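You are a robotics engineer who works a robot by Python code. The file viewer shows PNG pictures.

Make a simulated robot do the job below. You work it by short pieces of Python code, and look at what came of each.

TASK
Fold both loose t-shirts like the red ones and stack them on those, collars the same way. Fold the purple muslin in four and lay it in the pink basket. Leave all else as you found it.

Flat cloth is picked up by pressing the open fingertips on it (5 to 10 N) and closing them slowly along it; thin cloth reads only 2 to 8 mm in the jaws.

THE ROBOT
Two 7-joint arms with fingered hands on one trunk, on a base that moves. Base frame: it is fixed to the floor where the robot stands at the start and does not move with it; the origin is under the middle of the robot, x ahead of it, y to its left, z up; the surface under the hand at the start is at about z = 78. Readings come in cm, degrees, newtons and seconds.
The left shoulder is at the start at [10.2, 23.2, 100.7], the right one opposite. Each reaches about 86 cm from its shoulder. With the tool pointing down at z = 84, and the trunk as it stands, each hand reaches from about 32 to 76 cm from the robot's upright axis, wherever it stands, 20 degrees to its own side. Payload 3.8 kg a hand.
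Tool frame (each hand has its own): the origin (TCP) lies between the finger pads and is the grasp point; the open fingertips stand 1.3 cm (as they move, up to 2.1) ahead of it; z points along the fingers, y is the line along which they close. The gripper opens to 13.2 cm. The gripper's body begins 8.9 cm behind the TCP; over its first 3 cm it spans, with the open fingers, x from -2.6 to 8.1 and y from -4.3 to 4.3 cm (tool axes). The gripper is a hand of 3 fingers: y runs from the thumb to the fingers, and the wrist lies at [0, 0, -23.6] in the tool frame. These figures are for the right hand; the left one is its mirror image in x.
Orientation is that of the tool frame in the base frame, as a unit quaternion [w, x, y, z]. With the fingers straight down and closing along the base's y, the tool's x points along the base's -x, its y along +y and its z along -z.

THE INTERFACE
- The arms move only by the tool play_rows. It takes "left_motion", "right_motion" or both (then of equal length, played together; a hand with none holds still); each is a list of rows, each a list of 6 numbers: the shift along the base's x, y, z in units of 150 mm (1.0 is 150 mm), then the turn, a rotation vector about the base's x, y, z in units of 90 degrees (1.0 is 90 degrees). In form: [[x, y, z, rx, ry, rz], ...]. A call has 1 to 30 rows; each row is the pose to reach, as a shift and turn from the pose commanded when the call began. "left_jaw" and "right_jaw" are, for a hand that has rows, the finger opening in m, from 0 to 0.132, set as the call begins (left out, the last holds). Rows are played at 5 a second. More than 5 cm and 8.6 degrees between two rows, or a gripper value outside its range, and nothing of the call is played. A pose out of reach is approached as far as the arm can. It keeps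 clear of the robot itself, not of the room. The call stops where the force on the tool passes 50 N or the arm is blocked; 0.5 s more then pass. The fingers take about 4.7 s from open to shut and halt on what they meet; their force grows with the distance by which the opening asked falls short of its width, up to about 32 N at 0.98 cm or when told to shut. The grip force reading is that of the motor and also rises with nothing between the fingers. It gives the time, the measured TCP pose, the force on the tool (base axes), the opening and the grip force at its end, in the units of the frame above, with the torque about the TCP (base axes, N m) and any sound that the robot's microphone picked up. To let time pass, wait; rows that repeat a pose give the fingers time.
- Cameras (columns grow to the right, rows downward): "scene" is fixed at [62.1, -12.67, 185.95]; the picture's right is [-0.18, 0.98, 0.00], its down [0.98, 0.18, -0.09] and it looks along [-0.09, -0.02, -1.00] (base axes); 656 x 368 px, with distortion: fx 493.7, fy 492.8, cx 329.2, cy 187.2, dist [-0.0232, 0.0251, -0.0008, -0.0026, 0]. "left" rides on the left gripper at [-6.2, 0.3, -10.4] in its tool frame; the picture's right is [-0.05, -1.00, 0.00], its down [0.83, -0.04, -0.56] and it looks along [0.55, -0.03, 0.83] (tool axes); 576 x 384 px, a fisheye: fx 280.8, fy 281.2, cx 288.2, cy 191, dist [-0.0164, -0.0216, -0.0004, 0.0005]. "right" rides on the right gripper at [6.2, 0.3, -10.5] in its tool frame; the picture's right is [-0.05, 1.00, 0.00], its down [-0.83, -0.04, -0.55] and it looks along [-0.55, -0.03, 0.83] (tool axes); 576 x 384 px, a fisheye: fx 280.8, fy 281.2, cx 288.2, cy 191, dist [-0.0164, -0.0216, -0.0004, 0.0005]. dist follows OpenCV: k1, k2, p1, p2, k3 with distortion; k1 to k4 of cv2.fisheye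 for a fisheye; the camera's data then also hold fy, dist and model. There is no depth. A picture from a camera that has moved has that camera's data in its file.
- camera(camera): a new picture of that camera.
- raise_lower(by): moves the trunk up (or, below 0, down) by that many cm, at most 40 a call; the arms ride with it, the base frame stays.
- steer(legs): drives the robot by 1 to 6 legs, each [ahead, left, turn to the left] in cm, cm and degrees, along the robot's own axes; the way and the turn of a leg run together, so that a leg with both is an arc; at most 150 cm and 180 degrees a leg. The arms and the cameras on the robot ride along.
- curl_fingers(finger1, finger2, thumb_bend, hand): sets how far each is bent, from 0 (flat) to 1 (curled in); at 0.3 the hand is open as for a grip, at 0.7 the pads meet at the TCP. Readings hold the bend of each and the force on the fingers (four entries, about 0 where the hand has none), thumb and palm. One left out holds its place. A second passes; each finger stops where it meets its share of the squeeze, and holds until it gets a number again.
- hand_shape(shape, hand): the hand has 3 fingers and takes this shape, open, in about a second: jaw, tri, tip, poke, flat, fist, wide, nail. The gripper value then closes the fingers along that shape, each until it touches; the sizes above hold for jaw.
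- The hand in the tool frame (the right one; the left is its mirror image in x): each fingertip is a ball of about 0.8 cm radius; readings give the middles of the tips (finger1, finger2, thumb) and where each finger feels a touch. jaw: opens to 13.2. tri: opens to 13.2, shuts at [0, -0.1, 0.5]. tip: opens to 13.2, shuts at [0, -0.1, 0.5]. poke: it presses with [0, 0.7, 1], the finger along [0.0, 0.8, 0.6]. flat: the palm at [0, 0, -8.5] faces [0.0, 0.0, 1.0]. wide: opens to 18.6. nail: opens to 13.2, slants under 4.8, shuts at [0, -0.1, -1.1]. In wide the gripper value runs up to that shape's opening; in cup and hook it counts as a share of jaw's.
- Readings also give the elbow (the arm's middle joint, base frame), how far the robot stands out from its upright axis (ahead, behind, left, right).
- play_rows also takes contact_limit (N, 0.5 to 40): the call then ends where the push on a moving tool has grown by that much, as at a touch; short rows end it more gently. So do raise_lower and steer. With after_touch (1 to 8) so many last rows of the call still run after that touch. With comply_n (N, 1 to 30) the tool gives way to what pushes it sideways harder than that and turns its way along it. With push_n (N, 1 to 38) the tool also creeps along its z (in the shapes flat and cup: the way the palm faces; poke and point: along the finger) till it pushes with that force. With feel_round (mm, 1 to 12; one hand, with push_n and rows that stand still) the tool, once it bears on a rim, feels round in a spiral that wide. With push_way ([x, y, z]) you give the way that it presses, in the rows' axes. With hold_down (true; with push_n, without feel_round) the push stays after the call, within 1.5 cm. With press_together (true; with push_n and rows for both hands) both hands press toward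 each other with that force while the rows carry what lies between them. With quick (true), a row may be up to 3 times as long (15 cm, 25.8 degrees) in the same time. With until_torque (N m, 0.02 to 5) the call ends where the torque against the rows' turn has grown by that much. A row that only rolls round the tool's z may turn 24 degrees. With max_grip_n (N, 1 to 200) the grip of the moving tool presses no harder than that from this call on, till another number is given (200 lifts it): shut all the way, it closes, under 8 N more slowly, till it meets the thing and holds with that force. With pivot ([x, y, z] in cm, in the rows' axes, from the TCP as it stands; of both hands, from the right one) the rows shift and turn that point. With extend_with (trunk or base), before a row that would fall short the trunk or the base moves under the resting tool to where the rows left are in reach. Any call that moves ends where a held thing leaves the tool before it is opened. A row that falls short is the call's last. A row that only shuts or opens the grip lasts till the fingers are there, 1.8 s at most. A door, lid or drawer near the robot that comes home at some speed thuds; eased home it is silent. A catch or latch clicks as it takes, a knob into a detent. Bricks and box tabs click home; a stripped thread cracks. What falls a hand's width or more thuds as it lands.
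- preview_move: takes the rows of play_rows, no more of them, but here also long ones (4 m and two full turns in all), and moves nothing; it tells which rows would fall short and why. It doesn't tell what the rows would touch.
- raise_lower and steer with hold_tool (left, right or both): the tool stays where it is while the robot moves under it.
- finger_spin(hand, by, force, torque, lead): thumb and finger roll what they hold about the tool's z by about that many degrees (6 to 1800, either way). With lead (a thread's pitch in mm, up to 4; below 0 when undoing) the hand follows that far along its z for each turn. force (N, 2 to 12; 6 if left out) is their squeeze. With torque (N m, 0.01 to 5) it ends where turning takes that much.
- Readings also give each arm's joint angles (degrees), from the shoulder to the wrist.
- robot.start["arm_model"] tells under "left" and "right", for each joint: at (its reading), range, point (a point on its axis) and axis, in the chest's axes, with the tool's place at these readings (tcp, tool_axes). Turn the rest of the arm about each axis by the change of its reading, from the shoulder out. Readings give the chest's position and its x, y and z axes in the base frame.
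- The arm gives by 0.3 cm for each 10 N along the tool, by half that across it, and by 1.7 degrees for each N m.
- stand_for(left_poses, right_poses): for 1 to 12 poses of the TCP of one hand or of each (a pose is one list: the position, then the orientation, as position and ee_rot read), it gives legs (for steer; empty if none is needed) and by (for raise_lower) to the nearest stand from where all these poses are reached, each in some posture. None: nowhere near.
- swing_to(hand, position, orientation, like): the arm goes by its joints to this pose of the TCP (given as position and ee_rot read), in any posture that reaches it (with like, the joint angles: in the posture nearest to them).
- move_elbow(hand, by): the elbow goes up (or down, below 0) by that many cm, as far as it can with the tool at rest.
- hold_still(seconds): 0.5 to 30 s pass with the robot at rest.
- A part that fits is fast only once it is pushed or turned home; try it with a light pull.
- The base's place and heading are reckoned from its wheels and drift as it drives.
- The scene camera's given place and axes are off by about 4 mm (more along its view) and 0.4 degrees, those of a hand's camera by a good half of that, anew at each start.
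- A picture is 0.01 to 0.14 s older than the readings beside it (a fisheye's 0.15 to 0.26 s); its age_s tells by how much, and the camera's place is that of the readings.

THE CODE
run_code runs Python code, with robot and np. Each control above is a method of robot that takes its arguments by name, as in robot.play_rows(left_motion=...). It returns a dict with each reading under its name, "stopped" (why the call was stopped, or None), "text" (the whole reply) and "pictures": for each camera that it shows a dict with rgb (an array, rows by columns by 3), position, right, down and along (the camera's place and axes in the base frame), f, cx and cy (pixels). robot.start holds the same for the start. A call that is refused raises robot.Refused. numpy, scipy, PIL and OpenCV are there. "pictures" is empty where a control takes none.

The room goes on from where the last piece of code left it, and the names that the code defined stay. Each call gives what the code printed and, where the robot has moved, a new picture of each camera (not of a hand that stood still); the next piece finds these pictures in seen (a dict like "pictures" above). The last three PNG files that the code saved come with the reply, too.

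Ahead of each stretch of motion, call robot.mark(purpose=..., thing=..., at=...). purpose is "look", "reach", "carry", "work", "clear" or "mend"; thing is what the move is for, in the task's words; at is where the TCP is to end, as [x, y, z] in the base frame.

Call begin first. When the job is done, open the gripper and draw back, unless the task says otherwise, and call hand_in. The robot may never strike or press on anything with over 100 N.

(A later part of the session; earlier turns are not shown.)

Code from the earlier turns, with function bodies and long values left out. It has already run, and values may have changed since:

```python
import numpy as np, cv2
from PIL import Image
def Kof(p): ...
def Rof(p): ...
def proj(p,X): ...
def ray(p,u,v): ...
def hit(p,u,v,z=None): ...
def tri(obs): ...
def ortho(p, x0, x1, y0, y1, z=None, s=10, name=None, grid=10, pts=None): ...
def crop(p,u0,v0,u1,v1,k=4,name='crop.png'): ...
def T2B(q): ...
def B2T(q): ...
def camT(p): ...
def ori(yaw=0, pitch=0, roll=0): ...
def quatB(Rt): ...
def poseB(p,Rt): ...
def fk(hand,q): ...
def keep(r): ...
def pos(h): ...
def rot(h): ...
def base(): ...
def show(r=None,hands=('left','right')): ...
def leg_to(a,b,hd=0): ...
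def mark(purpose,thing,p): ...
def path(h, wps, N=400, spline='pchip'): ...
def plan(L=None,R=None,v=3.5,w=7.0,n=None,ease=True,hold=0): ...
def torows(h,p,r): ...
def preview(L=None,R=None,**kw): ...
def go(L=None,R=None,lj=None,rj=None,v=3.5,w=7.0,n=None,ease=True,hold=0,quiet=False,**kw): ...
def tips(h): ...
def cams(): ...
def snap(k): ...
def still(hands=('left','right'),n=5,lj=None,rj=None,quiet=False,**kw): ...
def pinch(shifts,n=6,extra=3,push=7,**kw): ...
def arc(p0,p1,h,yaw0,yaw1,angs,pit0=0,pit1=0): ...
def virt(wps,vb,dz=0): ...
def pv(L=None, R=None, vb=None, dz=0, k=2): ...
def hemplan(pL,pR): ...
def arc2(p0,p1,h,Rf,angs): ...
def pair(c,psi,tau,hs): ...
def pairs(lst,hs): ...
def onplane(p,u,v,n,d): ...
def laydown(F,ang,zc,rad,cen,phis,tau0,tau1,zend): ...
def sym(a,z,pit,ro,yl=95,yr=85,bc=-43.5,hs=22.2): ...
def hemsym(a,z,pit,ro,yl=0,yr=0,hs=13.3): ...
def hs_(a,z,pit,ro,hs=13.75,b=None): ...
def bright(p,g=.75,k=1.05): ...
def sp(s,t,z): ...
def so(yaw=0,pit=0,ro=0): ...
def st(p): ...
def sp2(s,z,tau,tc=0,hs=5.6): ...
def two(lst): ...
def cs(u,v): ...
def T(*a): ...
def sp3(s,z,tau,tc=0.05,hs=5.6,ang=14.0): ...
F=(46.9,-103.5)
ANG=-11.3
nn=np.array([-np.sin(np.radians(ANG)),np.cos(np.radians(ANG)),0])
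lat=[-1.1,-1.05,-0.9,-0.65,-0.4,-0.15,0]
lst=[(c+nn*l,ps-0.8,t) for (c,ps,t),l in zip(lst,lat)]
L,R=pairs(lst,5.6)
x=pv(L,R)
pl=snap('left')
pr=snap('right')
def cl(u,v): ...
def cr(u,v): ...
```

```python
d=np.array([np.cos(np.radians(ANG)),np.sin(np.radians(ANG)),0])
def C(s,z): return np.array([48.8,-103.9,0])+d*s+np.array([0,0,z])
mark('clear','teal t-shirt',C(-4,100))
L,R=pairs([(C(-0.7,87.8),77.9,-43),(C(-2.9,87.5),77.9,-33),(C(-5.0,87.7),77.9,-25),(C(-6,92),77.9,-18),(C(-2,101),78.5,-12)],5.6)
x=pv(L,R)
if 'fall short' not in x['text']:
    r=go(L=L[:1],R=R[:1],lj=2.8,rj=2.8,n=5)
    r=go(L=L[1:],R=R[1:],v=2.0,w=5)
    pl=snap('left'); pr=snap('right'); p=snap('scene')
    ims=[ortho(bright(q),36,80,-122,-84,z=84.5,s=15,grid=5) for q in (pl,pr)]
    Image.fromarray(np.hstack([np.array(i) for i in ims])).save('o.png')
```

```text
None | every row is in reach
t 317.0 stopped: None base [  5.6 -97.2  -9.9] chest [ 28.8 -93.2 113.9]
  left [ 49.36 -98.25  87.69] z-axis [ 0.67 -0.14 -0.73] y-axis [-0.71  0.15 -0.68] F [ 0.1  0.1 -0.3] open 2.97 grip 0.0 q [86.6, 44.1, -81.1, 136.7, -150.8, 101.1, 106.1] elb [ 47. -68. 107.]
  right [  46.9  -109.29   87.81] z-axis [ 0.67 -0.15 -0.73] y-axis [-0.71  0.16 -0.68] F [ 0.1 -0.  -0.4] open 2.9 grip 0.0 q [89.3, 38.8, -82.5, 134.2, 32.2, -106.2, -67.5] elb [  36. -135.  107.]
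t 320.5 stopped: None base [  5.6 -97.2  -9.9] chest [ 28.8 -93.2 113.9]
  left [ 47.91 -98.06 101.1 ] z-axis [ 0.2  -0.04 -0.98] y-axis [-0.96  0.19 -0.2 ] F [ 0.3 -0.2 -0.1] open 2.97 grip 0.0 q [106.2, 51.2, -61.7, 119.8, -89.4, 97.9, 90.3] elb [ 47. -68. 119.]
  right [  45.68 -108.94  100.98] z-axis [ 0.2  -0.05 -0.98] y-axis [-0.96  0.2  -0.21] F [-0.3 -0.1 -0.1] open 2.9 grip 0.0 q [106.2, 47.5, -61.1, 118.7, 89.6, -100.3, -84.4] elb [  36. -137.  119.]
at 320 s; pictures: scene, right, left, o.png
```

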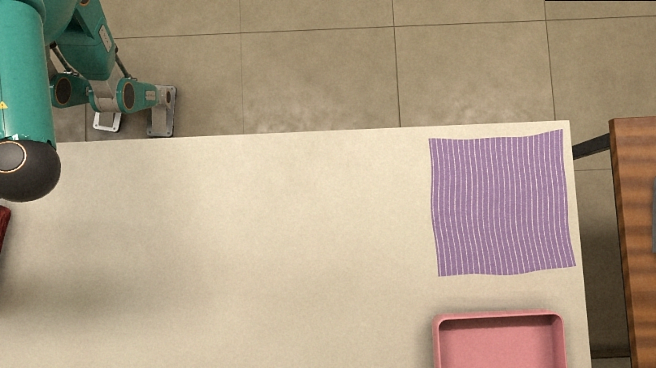

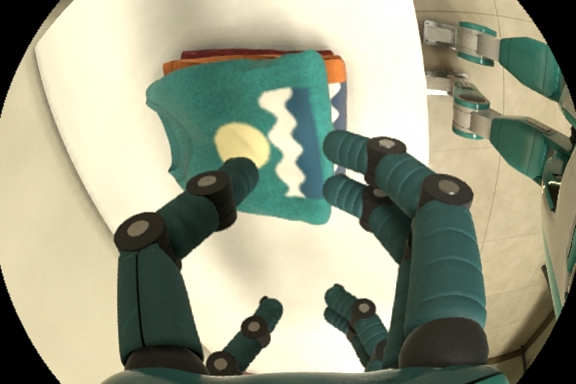

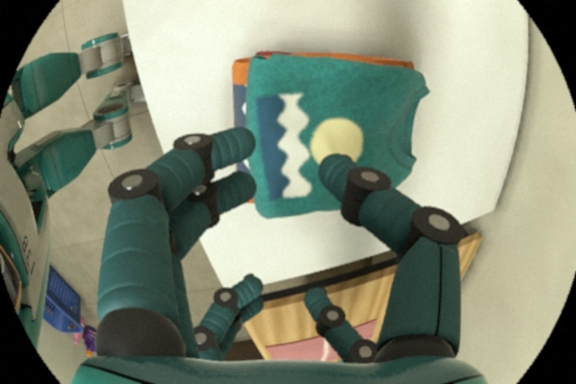

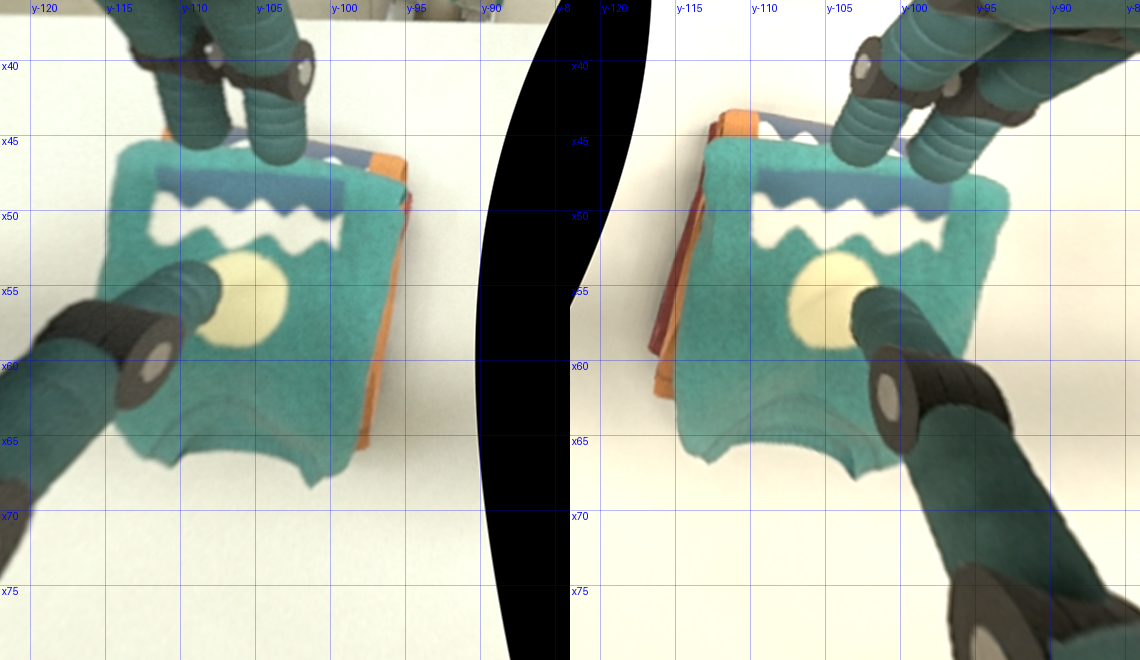

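```python
for nm,a in [('fold L',[(pl,248,59),(pr,327,221)]),('fold R',[(pl,261,215),(pr,322,53)]),('neck L',[(pl,430,92),(pr,169,172)]),('neck R',[(pl,416,159),(pr,146,101)]),('print c',[(pl,257,97),(pr,322,197)])]:
    print(nm,tri(a))
print(robot.start.keys())
ortho(bright(p),32,92,-14,34,s=18,name='o.png',grid=5,z=78.1)
x=bright(p)['rgb'][110:368,400:620]; Image.fromarray(cv2.resize(x,None,fx=4,fy=4,interpolation=cv2.INTER_CUBIC)).save('c.png')
print(p['position'])
```

```text
fold L [ 47.89418268 -94.78983189  86.55049794]
fold R [  45.35887465 -112.63684607   85.3258737 ]
neck L [  69.93955409 -102.07308224   82.6007611 ]
neck R [  69.48710538 -112.8437014    81.47219601]
print c [ 47.90417451 -98.31432083  86.83230792]
dict_keys(['stopped', 'text', 'time_s', 'left_position', 'left_ee_rot', 'left_wrist_force', 'left_ft_torque', 'left_opening', 'left_gripper_force', 'left_shape', 'left_bend', 'left_finger forces', 'left_fingertips', 'left_joint angles', 'left_elbow', 'right_position', 'right_ee_rot', 'right_wrist_force', 'right_ft_torque', 'right_opening', 'right_gripper_force', 'right_shape', 'right_bend', 'right_finger forces', 'right_fingertips', 'right_joint angles', 'right_elbow', 'trunk travel left (down, up)', 'robot x, y, heading', 'stands out', 'chest position', 'chest axes', 'pictures', 'arm_model'])
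[ 57.73607463 -26.14353814 185.95      ]
at 320 s; pictures: o.png, c.png
```

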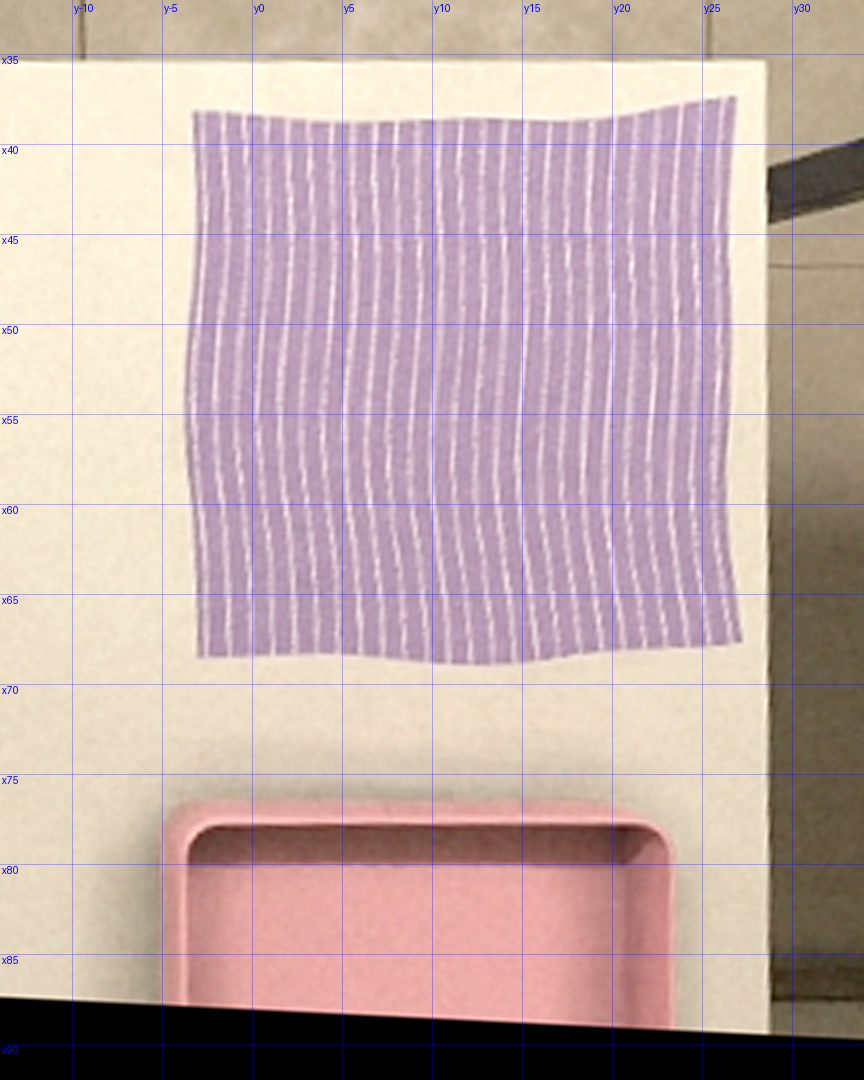

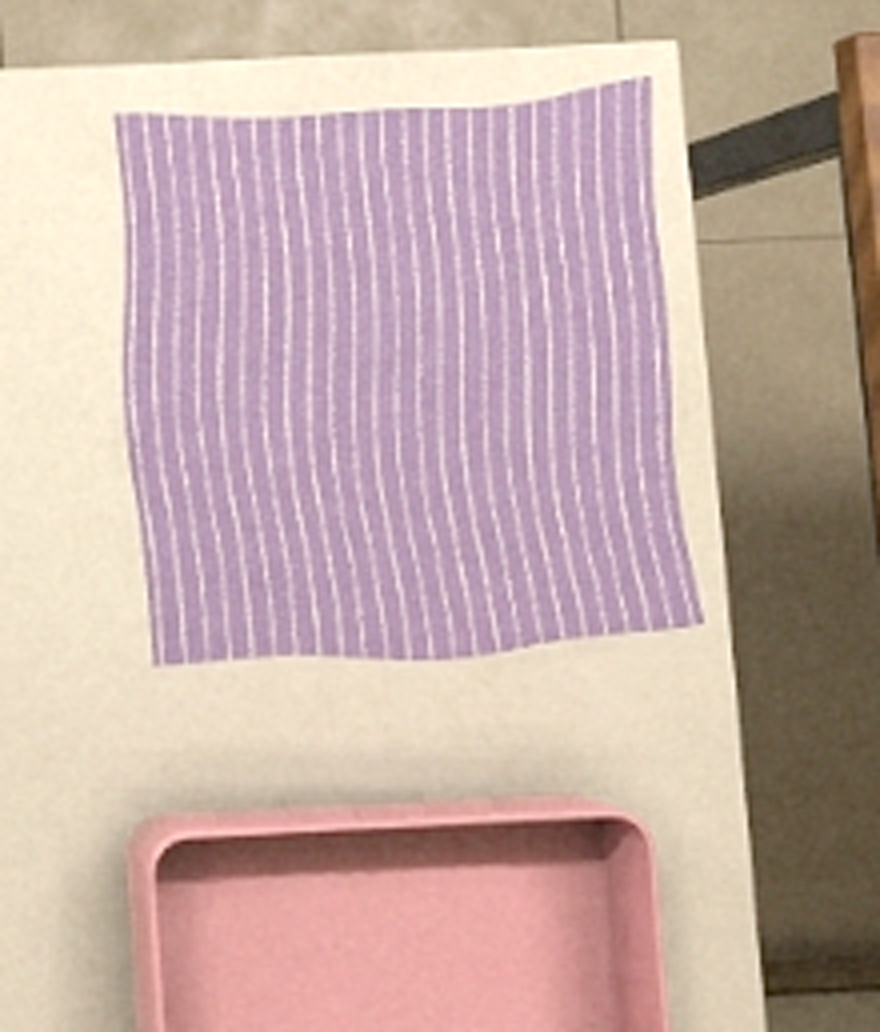

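```python
ps=robot.start['pictures']
Image.fromarray(np.hstack([ps['left']['rgb'],ps['right']['rgb']])).save('h.png')
r0=robot.hold_still(seconds=0.5) if False else None
print(robot.start['stands out'], [ (j['range']) for j in robot.start['arm_model']['left']['joints']] if 'joints' in robot.start['arm_model']['left'] else robot.start['arm_model']['left'])
def mp(b,z,tau,psi=180,ac=52.9,hs=11.8): return pair([ac,b,z],psi,tau,hs)
print(mp(0,80,-30)[0][1][:,2],mp(0,80,-30)[0][1][:,1])
def tryv(vb,lst,dz=0,pre=None):
    L,R=two(lst)
    return pv(L,R,vb=vb,dz=dz)
for hd,a0,b0 in [(10,7,15),(15,8,10),(20,9,6),(25,10,1)]:
    h=np.radians(hd); c=np.array([a0+47*np.cos(h),b0+47*np.sin(h),95])
    pre=[pair(c,hd+90,0,9),pair(c,(hd+90+180)/2,0,11.8)]
    tryv([a0,b0,hd],pre+[mp(24.8,88,0),mp(24.8,79.3,0),mp(22.8,82.3,-6),mp(18.5,86.3,-18)])
    tryv([a0,b0-13.5,hd],[(( l[0]+[0,-13.5,0],l[1]),(r_[0]+[0,-13.5,0],r_[1])) for l,r_ in pre]+[mp(5,86.3,-18),mp(2,84.3,-28),mp(-0.2,81.3,-35),mp(-1.5,80.5,-15),mp(-6,80.2,-5)])
```

```text
[50.0, 29.0, 50.0, 55.0] {'at': [142.64, 76.28, -76.01, 118.57, -60.03, 97.91, -13.38], 'range': [[-66.0, 170.0], [-23.0, 147.0], [-147.0, 147.0], [2.0, 144.0], [-164.0, 164.0], [-115.0, 115.0], [-172.0, 172.0]], 'point': [[2.0, 17.39, 0.0], [3.24, 23.21, 3.5], [6.25, 29.97, 9.72], [14.22, 43.63, 26.1], [16.67, 35.27, 30.95], [19.22, 15.79, 35.82], [22.2, 15.81, 31.21]], 'axis': [[0.0, -0.9553, -0.2955], [-0.7948, -0.1793, 0.5798], [-0.3118, -0.699, -0.6436], [0.8971, 0.0067, -0.4418], [-0.1259, 0.9623, -0.241], [0.8151, 0.2388, 0.5279], [-0.5428, -0.0038, 0.8398]], 'slides': [False, False, False, False, False, False, False], 'tcp': [32.04, 15.88, 15.98], 'tool_axes': [[-0.8398, -0.0077, -0.5428], [-0.0085, 1.0, -0.001], [0.5428, 0.0038, -0.8398]]}
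[ 6.12323400e-17  5.00000000e-01 -8.66025404e-01] [-1.06057524e-16 -8.66025404e-01 -5.00000000e-01]
[7, 15, 10] | right hand would fall short: row 5, 6, 7, 8, 9, 10, 11, 12 (row 5: joint 7 at its end (1 is at the shoulder); short by 2.6 cm and 9.0 degrees; another posture of the arm reaches the last pose; with extend_with the robot looks for a place from which the rows are in reach)
[7, 1.5, 10] | right hand would fall short: row 5, 6, 7, 8, 9, 10, 11, 12, 13, 14 (row 5: joint 7 at its end (1 is at the shoulder); short by 2.0 cm and 9.0 degrees; another posture of the arm reaches the last pose; with extend_with the robot looks for a place from which the rows are in reach)
[8, 10, 15] | right hand would fall short: row 5, 6, 7, 8, 9, 10, 11, 12 (row 5: joint 7 at its end (1 is at the shoulder); short by 1.5 cm and 5.0 degrees; another posture of the arm reaches the last pose; with extend_with the robot looks for a place from which the rows are in reach)
[8, -3.5, 15] | right hand would fall short: row 5, 6, 7, 8, 9, 10, 11, 12, 13, 14 (row 5: joint 7 at its end (1 is at the shoulder); short by 1.0 cm and 4.0 degrees; another posture of the arm reaches the last pose; with extend_with the robot looks for a place from which the rows are in reach)
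[9, 6, 20] | right hand would fall short: row 5, 6, 7, 8, 9, 10, 11, 12 (row 5: joint 7 at its end (1 is at the shoulder); short by 0.5 cm and 2.0 degrees; another posture of the arm reaches the last pose; with extend_with the robot looks for a place from which the rows are in reach)
[9, -7.5, 20] | right hand would fall short: row 6, 7, 8, 9, 10, 11, 12, 13, 14 (row 6: joint 7 at its end (1 is at the shoulder); short by 4.6 cm and 19.0 degrees; another posture of the arm reaches the last pose; with extend_with the robot looks for a place from which the rows are in reach)
[10, 1, 25] | right hand would fall short: row 6, 7, 8, 9, 10, 11, 12 (row 6: joint 7 at its end (1 is at the shoulder); short by 5.9 cm and 15.0 degrees; another posture of the arm reaches the last pose; with extend_with the robot looks for a place from which the rows are in reach)
[10, -12.5, 25] | right hand would fall short: row 6, 7, 8, 9, 10, 11, 12, 13, 14 (row 6: joint 7 at its end (1 is at the shoulder); short by 3.7 cm and 14.0 degrees; another posture of the arm reaches the last pose; with extend_with the robot looks for a place from which the rows are in reach)
at 320 s; pictures: scene, h.png
```

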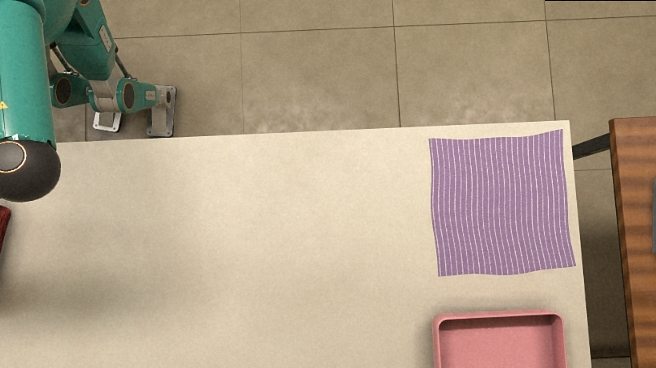

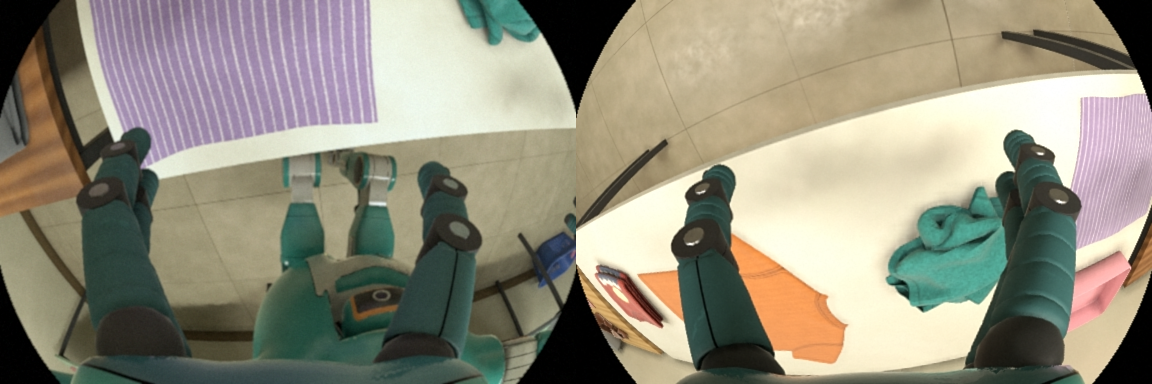

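```python
def mq(b,z,tau,farleft=True,ac=52.9,hs=11.8):
    l,r_=pair([ac,b,z],0,tau,hs)
    return (l,r_) if farleft else (r_,l)
print(mq(0,80,30)[0][1][:,2],mq(0,80,30)[0][1][:,1])
for hd,a0,b0 in [(-10,7,19),(-20,8,28),(-28,10,34)]:
    h=np.radians(hd); c=np.array([a0+47*np.cos(h),b0+47*np.sin(h),95])
    pre=[pair(c,hd+90,0,9),pair(c,(hd+90)/2,0,11.8)]
    tryv([a0,b0,hd],pre+[mq(24.8,88,0),mq(24.8,79.3,0),mq(22.8,82.3,6),mq(18.5,86.3,18)])
    tryv([a0,b0-13.5,hd],[(( l[0]+[0,-13.5,0],l[1]),(r_[0]+[0,-13.5,0],r_[1])) for l,r_ in pre]+[mq(5,86.3,18),mq(2,84.3,28),mq(-0.2,81.3,35),mq(-1.5,80.5,15),mq(-6,80.2,5)])
```

```text
[ 0.         0.5       -0.8660254] [0.        0.8660254 0.5      ]
[7, 19, -10] | every row is in reach
[7, 5.5, -10] | left hand would fall short: row 10, 11 (row 10: the arm is stretched; short by 2.0 cm and 3.0 degrees; another posture of the arm reaches the last pose; with extend_with the robot looks for a place from which the rows are in reach)
[8, 28, -20] | every row is in reach
[8, 14.5, -20] | left hand would fall short: row 9, 10, 11 (row 9: the arm is stretched; short by 1.4 cm and 3.0 degrees; another posture of the arm reaches the last pose; with extend_with the robot looks for a place from which the rows are in reach)
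[10, 34, -28] | every row is in reach
[10, 20.5, -28] | left hand would fall short: row 9, 10, 11 (row 9: the arm is stretched; short by 1.2 cm and 2.0 degrees; another posture of the arm reaches the last pose; with extend_with the robot looks for a place from which the rows are in reach)
at 320 s; pictures: scene
```

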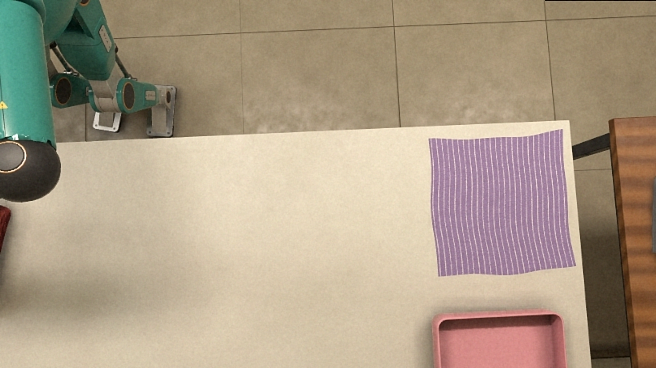

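```python
for hd,a0,b0 in [(-10,8,13),(-10,9.5,15),(0,7.5,6),(-5,8.5,10),(-15,10,18)]:
    h=np.radians(hd); c=np.array([a0+47*np.cos(h),b0+47*np.sin(h),95])
    pre=[pair(c,hd+90,0,9),pair(c,(hd+90)/2,0,11.8)]
    tryv([a0,b0,hd],pre+[mq(24.8,88,0),mq(24.8,79.0,0),mq(22.8,82.3,6),mq(18.5,86.3,18)])
    tryv([a0,b0-13.5,hd],[(( l[0]+[0,-13.5,0],l[1]),(r_[0]+[0,-13.5,0],r_[1])) for l,r_ in pre]+[mq(5,86.3,18),mq(2,84.3,28),mq(-0.6,81.3,38),mq(-1.5,80.5,15),mq(-6,80.2,5)])
```

```text
[8, 13, -10] | every row is in reach
[8, -0.5, -10] | every row is in reach
[9.5, 15, -10] | every row is in reach
[9.5, 1.5, -10] | every row is in reach
[7.5, 6, 0] | every row is in reach
[7.5, -7.5, 0] | every row is in reach
[8.5, 10, -5] | every row is in reach
[8.5, -3.5, -5] | every row is in reach
[10, 18, -15] | every row is in reach
[10, 4.5, -15] | every row is in reach
at 320 s; pictures: scene
```

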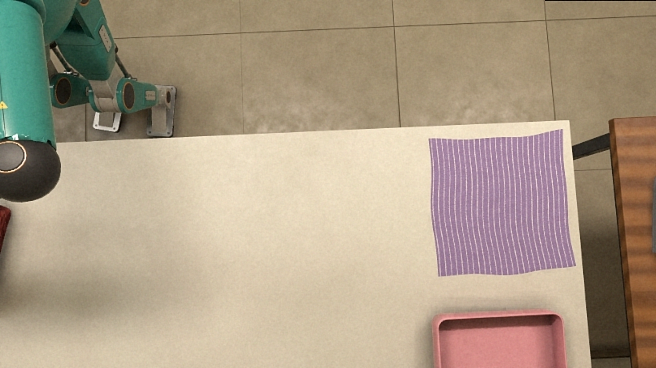

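```python
for hd,a0,b0 in [(-10,8,2),(-10,9.5,4),(0,8,-3),(-5,9,1),(-15,10,7)]:
    h=np.radians(hd); c=np.array([a0+47*np.cos(h),b0+47*np.sin(h),95])
    pre=[pair(c,hd+90,0,9),pair(c+[0,8,0],(hd+90)/2,0,11.8)]
    tryv([a0,b0,hd],pre+[mq(24.8,88,0),mq(24.8,79.0,0),mq(22.8,82.3,6),mq(18.5,86.3,18),mq(12,87.5,22),mq(5,86.3,25),mq(2,84.3,30),mq(-0.6,81.3,35),mq(-1.5,80.5,15),mq(-6,80.2,5)])
```

```text
[8, 2, -10] | every row is in reach
[9.5, 4, -10] | every row is in reach
[8, -3, 0] | left hand would fall short: row 20 (row 20: the arm is stretched; short by 0.6 cm and 1.0 degrees; another posture of the arm reaches the last pose; with extend_with the robot looks for a place from which the rows are in reach)
[9, 1, -5] | every row is in reach
[10, 7, -15] | every row is in reach
at 320 s; pictures: scene
```

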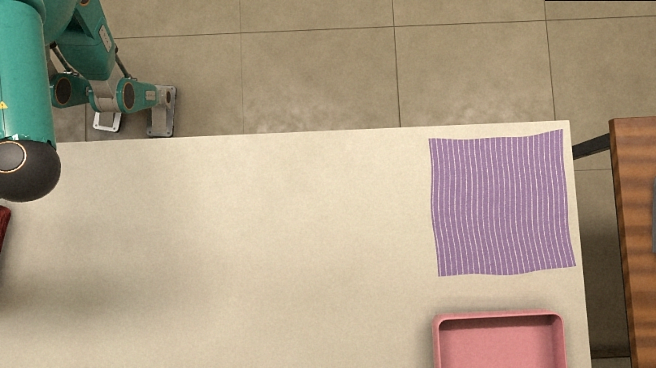

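```python
def m2(a,z,tau,bc=4.5,hs=5.6): return pair([a,bc,z],90,tau,hs)
for hd,a0,b0 in [(-10,7,1),(-10,8,2),(-7,7.5,0)]:
    h=np.radians(hd); c=np.array([a0+47*np.cos(h),b0+47*np.sin(h),95])
    pre=[pair(c,hd+90,0,9),pair(c+[0,8,0],(hd+90)/2,0,11.8)]
    tryv([a0,b0,hd],pre+[mq(24.8,88,0),mq(24.8,79.0,0),mq(22.8,82.3,6),mq(18.5,86.3,18),mq(12,87.5,22),mq(5,86.3,25),mq(2,84.3,30),mq(-0.6,81.3,35),mq(-1.5,80.5,15),mq(-6,80.2,5)])
    tryv([a0,b0,hd],[m2(55,90,0),m2(66.5,79.0,0),m2(64,83,-8),m2(53,87.5,-22),m2(44,84.5,-28),m2(41.3,81.3,-30),m2(40,80.5,-15),m2(35.5,80.3,-5),m2(36,86,0)])
```

```text
[7, 1, -10] | every row is in reach
[7, 1, -10] | left hand would fall short: row 10, 11, 12, 13, 14, 15, 16, 17, 18 (row 10: joint 4 at its end (1 is at the shoulder); short by 3.3 cm and 2.0 degrees; the last pose is in reach with the trunk moved by -15.0 cm; with extend_with the robot looks for a place from which the rows are in reach) right hand would fall short: row 4, 12 (row 4: the arm is stretched; short by 0.3 cm and 0.0 degrees; another posture of the arm reaches the last pose; with extend_with the robot looks for a place from which the rows are in reach)
[8, 2, -10] | every row is in reach
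[8, 2, -10] | left hand would fall short: row 10, 11, 12, 13, 14, 15, 16, 17, 18 (row 10: joint 4, 6 at its end (1 is at the shoulder); short by 3.2 cm and 2.0 degrees; the last pose is in reach with the trunk moved by -15.0 cm; with extend_with the robot looks for a place from which the rows are in reach) right hand would fall short: row 12 (row 12: the arm would meet the robot's body; short by 2.4 cm and 1.0 degrees; another posture of the arm reaches the last pose; with extend_with the robot looks for a place from which the rows are in reach)
[7.5, 0, -7] | every row is in reach
[7.5, 0, -7] | left hand would fall short: row 10, 11, 12, 13, 15, 16, 17, 18 (row 10: joint 4, 6 at its end (1 is at the shoulder); short by 2.5 cm and 2.0 degrees; the last pose is in reach with the trunk moved by -15.0 cm; with extend_with the robot looks for a place from which the rows are in reach) right hand would fall short: row 12 (row 12: the arm would meet the robot's body; short by 2.0 cm and 1.0 degrees; another posture of the arm reaches the last pose; with extend_with the robot looks for a place from which the rows are in reach)
at 320 s; pictures: scene
```

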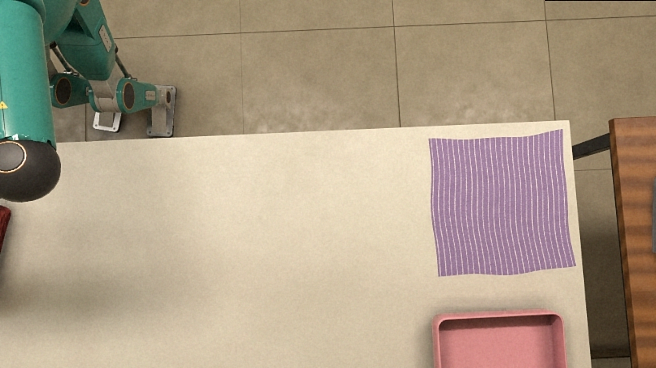

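```python
mark('reach','purple muslin',[64.5,24.8,79.3])
r=keep(robot.steer(legs=[leg_to(8,2,-10)])); show()
pl=snap('left'); pr=snap('right'); p=snap('scene')
ims=[ortho(bright(q),32,104,-14,40,z=78.1,s=9.5,grid=5) for q in (p,pl,pr)]
Image.fromarray(np.hstack([np.array(i) for i in ims])).save('o.png')
```

```text
t 329.4 stopped: None base [  7.7   3.2 -10.5] chest [  8.6   4.6 113.9]
  left [ 49.86   1.42 101.03] z-axis [ 0.2  -0.05 -0.98] y-axis [-0.96  0.2  -0.21] F [ 0.3 -0.1 -0.2] open 2.97 grip 0.1 q [106.1, 51.2, -61.7, 119.9, -89.5, 97.9, 90.4] elb [ 49.  32. 119.]
  right [ 47.47  -9.48 100.92] z-axis [ 0.2  -0.05 -0.98] y-axis [-0.96  0.21 -0.21] F [-0.3  0.2 -0.2] open 2.9 grip 0.1 q [106.2, 47.5, -61.2, 118.8, 89.5, -100.3, -84.4] elb [ 37. -37. 119.]
at 329 s; pictures: scene, right, left, o.png
```

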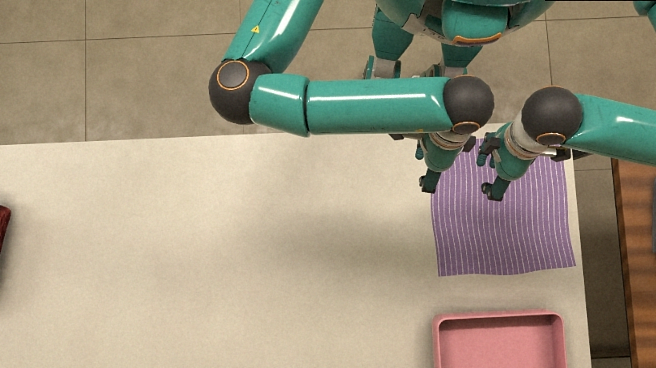

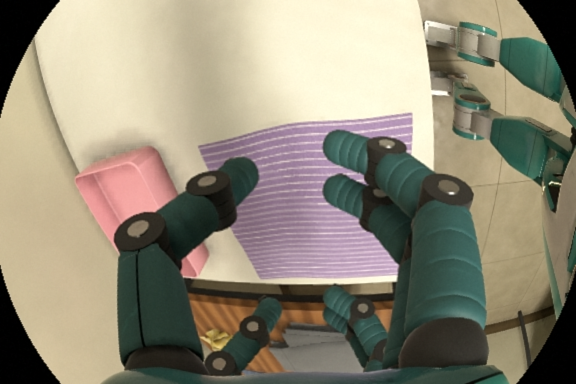

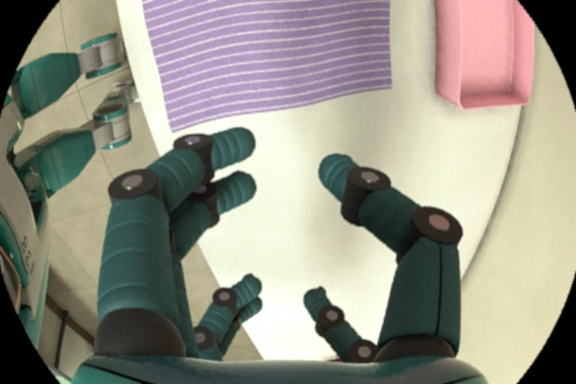

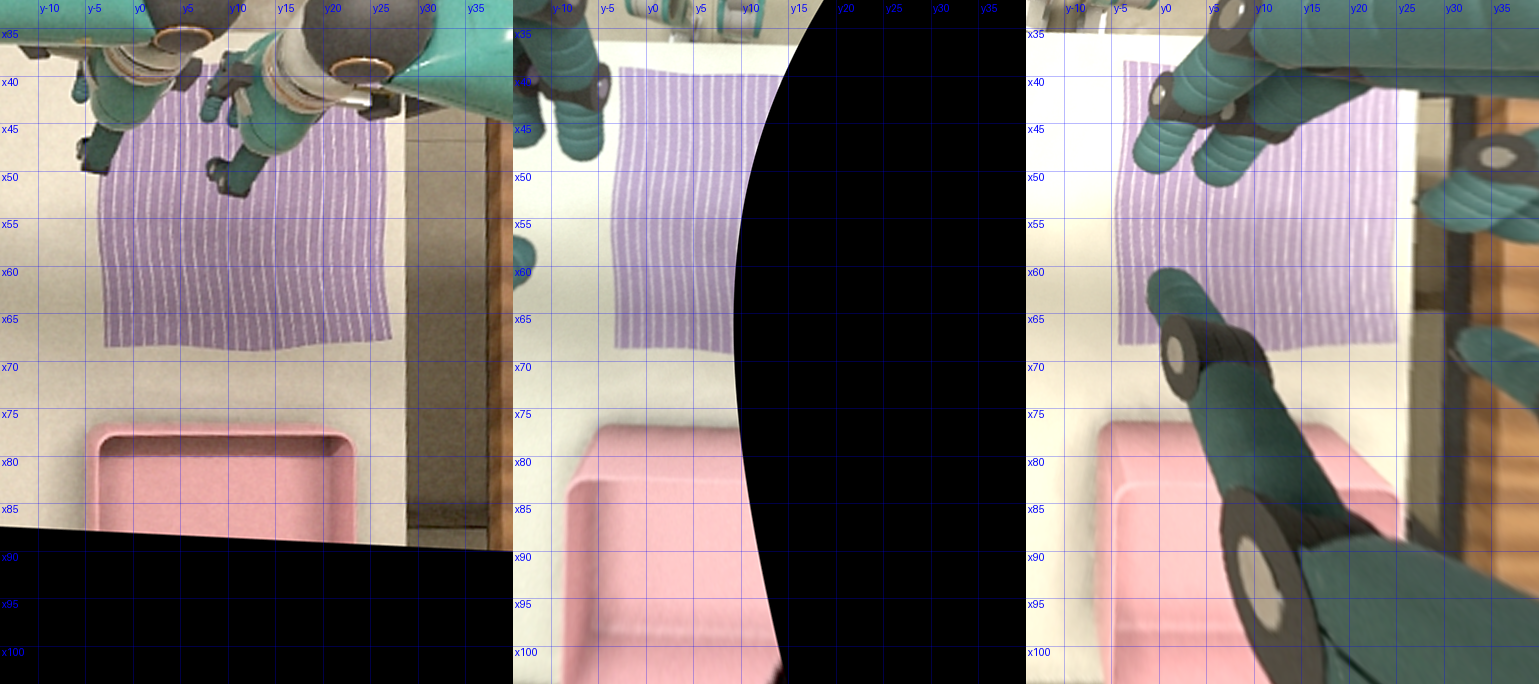

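```python
L,R=two([pair([50.5,6,98],52,-6,8.6),pair([52.2,17,92],20,-2,11.2),mq(23.6,86.5,0,ac=52.8),mq(24.4,83.0,0,ac=52.8)])
x=pv(L,R)
if 'fall short' not in x['text']:
    r=go(L=L,R=R,lj=2.8,rj=2.8,v=3.5,w=7)
    pl=snap('left'); pr=snap('right'); p=snap('scene')
    ims=[ortho(bright(q),32,74,-8,34,z=78.1,s=12,grid=5,pts=list(tips('left'))+list(tips('right'))) for q in (p,pl,pr)]
    Image.fromarray(np.hstack([np.array(i) for i in ims])).save('o.png')
    print(tips('left'),tips('right'))
```

```text
None | every row is in reach
t 333.1 stopped: None base [  7.7   3.2 -10.5] chest [  8.5   4.7 113.9]
  left [64.65 24.45 83.03] z-axis [-0.  0. -1.] y-axis [-0.  1.  0.] F [ 0.2  0.2 -0.9] open 2.97 grip 0.1 q [78.0, 70.2, -64.4, 92.0, -94.6, 81.6, -39.9] elb [ 43.  45. 111.]
  right [41.   24.5  83.08] z-axis [ 0.  0. -1.] y-axis [0. 1. 0.] F [0.1 0.3 0. ] open 2.9 grip 0.0 q [109.7, -14.1, -79.6, 62.2, 84.9, -82.8, -1.8] elb [ 37.  -5. 111.]
[[65.83808563 26.64862504 82.49737397]
 [63.38816988 26.61257456 82.50100816]
 [64.62930827 22.13537177 82.55030999]] [[39.79683261 26.71921679 82.59414424]
 [42.16672213 26.6456246  82.60453106]
 [40.97992194 22.1472385  82.68532621]]
at 333 s; pictures: scene, right, left, o.png
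```

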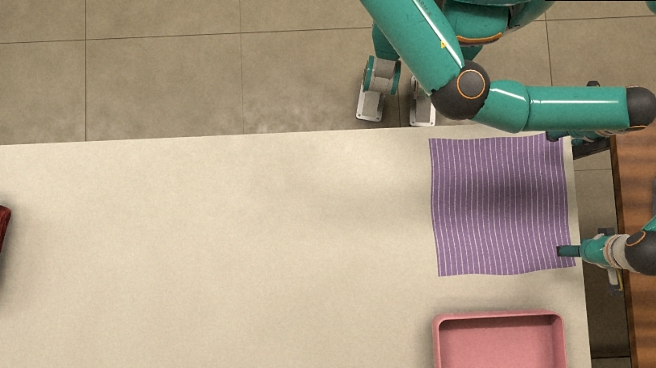

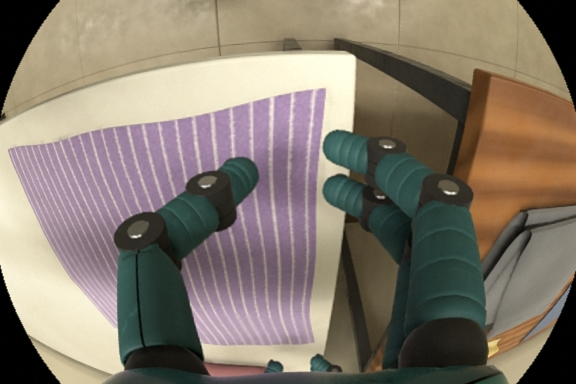

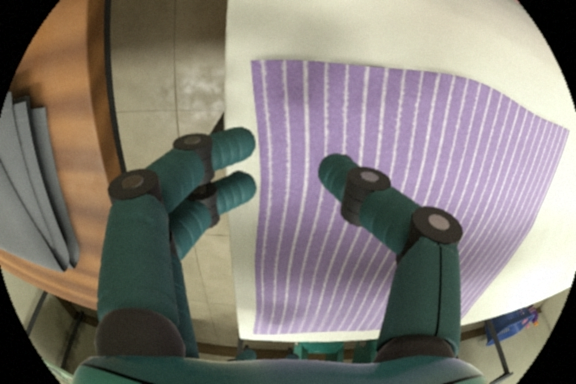

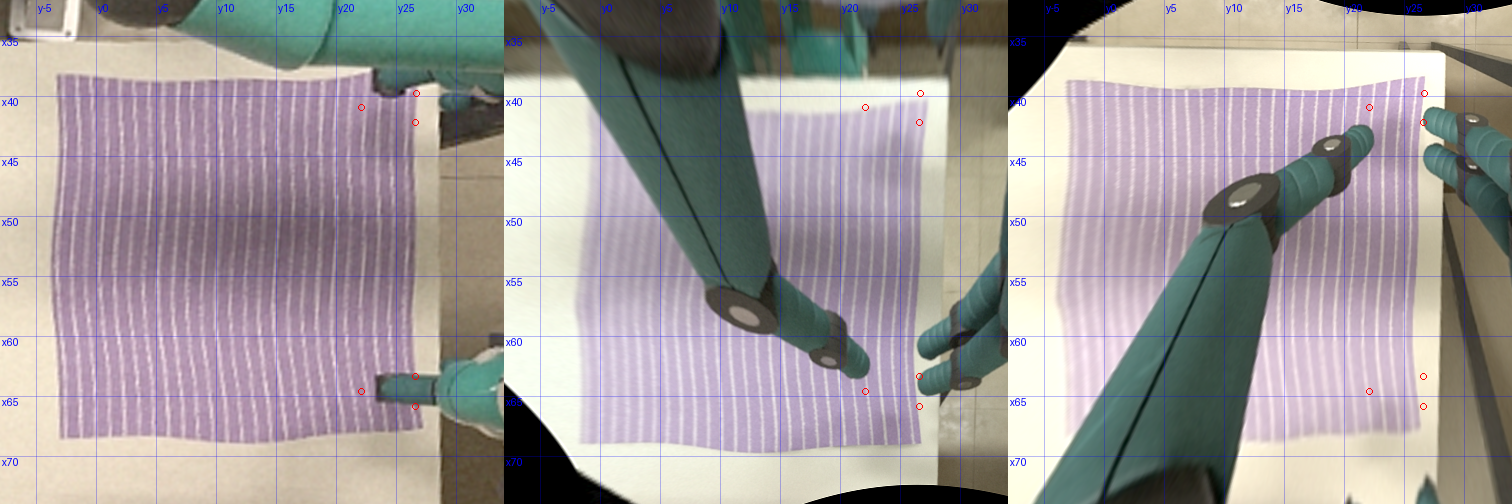

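```python
L,R=two([mq(24.6,80.0,0,ac=53.55,hs=11.95)]); r=go(L=L,R=R,n=3,quiet=True)
r=still(n=6,push_n=7)
print(tips('left'),tips('right'))
pl=snap('left'); pr=snap('right')
Image.fromarray(np.hstack([bright(pl)['rgb'],bright(pr)['rgb']])).save('h.png')
if max(pos('left')[2],pos('right')[2])<79.8:
    r=pinch({'left':[0,-1.1,0],'right':[0,-1.1,0]},n=5,extra=3,push=7)
```

```text
t 335.8 stopped: None base [  7.7   3.2 -10.5] chest [  8.4   4.6 113.9]
  left [65.45 24.73 79.01] z-axis [ 0.  0. -1.] y-axis [0. 1. 0.] F [-0.1  2.6  6.7] open 2.69 grip 2.0 q [75.3, 67.1, -65.7, 87.3, -97.2, 77.8, -42.4] elb [ 44.  44. 109.]
  right [41.6  24.46 79.35] z-axis [ 0.   -0.01 -1.  ] y-axis [ 0.    1.   -0.01] F [ 0.5 -1.4  9.1] open 2.83 grip 0.1 q [106.1, -16.8, -82.4, 56.8, 82.8, -80.5, -4.8] elb [ 36.  -4. 109.]
[[66.62061102 26.71448945 78.56027924]
 [64.30042153 26.61792253 78.57426358]
 [65.37435343 22.98538226 78.8132646 ]] [[40.39485141 26.68165738 78.84468288]
 [42.76472775 26.60815832 78.85824753]
 [41.60794739 22.20053294 78.97399624]]
t 338.2 stopped: None base [  7.7   3.2 -10.5] chest [  8.4   4.6 113.9]
  left [65.5  23.55 78.81] z-axis [ 0.  0. -1.] y-axis [0. 1. 0.] F [-1.6  2.8  8.6] open 0.88 grip 32.0 q [75.7, 65.6, -65.9, 87.0, -97.6, 78.0, -41.4] elb [ 44.  43. 109.]
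  right [41.61 23.48 79.38] z-axis [ 0. -0. -1.] y-axis [-0.  1. -0.] F [1.5 0.3 5.8] open 0.0 grip 31.9 q [105.4, -14.1, -82.7, 61.1, 82.2, -80.2, -3.2] elb [ 37.  -6. 108.]
left [[-1.21, 0.69, 0.16], [1.21, 0.77, 0.24], [0.12, -0.08, -0.2]] [2.6, 5.1, 0.0, 0.1, 0.1, 0.0]
right [[1.24, -0.03, 0.32], [-1.24, 0.44, 0.65], [0.02, -0.38, 0.28]] [0.1, 0.1, 0.1, 0.0, 0.0, 0.0]
at 338 s; pictures: scene, right, left, h.png
```

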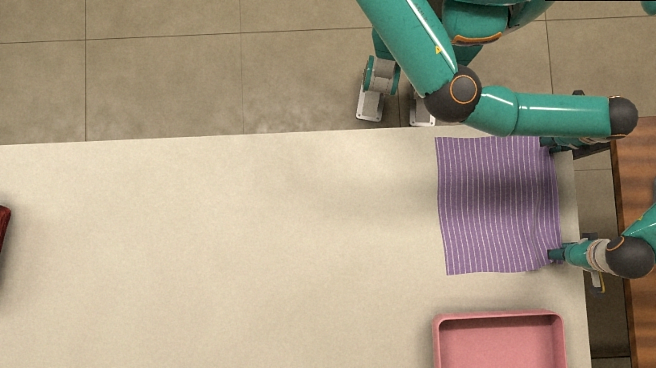

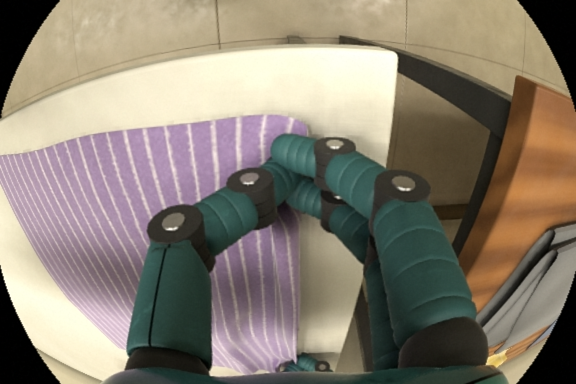

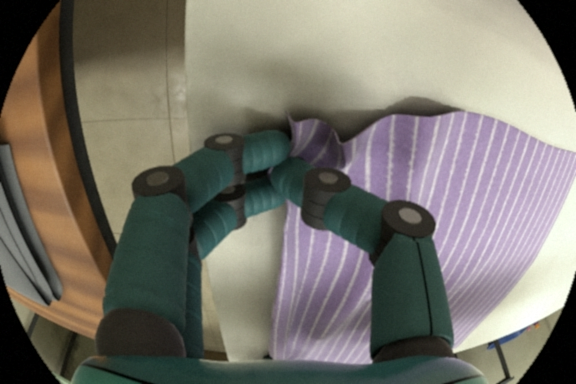

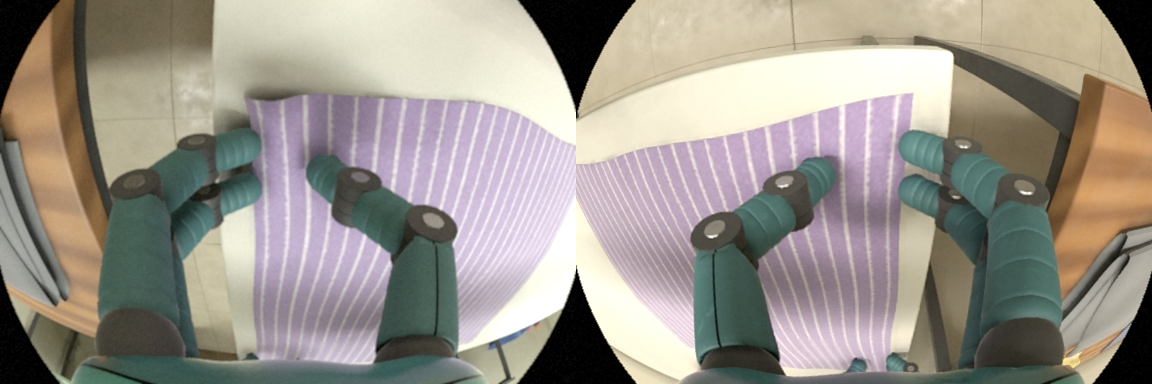

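```python
pl=snap('left'); pr=snap('right'); p=snap('scene')
Image.fromarray(np.hstack([cv2.resize(bright(pl)['rgb'][80:270,200:390],None,fx=4,fy=4,interpolation=cv2.INTER_CUBIC),cv2.resize(bright(pr)['rgb'][80:270,190:380],None,fx=4,fy=4,interpolation=cv2.INTER_CUBIC)])).save('h.png')
ims=[ortho(bright(q),32,74,-8,34,z=78.1,s=12,grid=5,pts=list(tips('left'))+list(tips('right'))) for q in (p,pl,pr)]
Image.fromarray(np.hstack([np.array(i) for i in ims])).save('o.png')
print(r['text'])
```

```text
time_s: 338.2
left_position: [58.63, 37.51, 78.81]
left_ee_rot: [0.0, -0.111, 0.994, 0.0]
left_wrist_force: [-2.2, 2.4, 8.6]
left_mean force: [-1.49, 2.21, 8.51]
left_ft_torque: [0.08, 0.09, -0.03]
left_opening: 0.88
left_gripper_force: 32.0
left_shape: jaw
left_bend: [0.71, 0.71, 0.71]
left_finger forces: [2.6, 5.1, 0.0, 0.1, 0.1, 0.0]
left_fingertips: [[-1.21, 0.69, 0.16], [1.21, 0.77, 0.24], [0.12, -0.08, -0.2]]
left_touch: [[-1.13, 0.47, 1.09], [1.26, 0.47, 1.06], -]
left_joint angles: [75.7, 65.6, -65.9, 87.0, -97.6, 78.0, -41.4]
left_elbow: [33.52, 52.19, 109.01]
right_position: [35.36, 32.13, 79.38]
right_ee_rot: [0.001, -0.112, 0.994, 0.0]
right_wrist_force: [1.4, 0.6, 5.8]
right_mean force: [0.56, 0.55, 7.92]
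right_ft_torque: [-0.05, -0.06, -0.01]
right_opening: 0.0
right_gripper_force: 31.9
right_shape: jaw
right_bend: [0.73, 0.71, 0.7]
right_finger forces: [0.1, 0.1, 0.1, 0.0, 0.0, 0.0]
right_fingertips: [[1.24, -0.03, 0.32], [-1.24, 0.44, 0.65], [0.02, -0.38, 0.28]]
right_joint angles: [105.4, -14.1, -82.7, 61.1, 82.2, -80.2, -3.2]
right_elbow: [37.29, 2.81, 108.39]
left joints allow a turn about the tool's z of: [130.0, -210.0]
right joints allow a turn about the tool's z of: [180.0, -160.0]
trunk travel left (down, up): [-43.5, 4.7]
robot x, y, heading: [6.81, 4.82, 2.3]
stands out: [62.0, 28.0, 53.0, 32.0]
chest position: [8.44, 4.61, 113.93]
chest axes: [[0.9495, 0.0375, -0.3115], [-0.0393, 0.9992, 0.0003], [0.3113, 0.012, 0.9502]]
at 338 s; pictures: h.png, o.png
```

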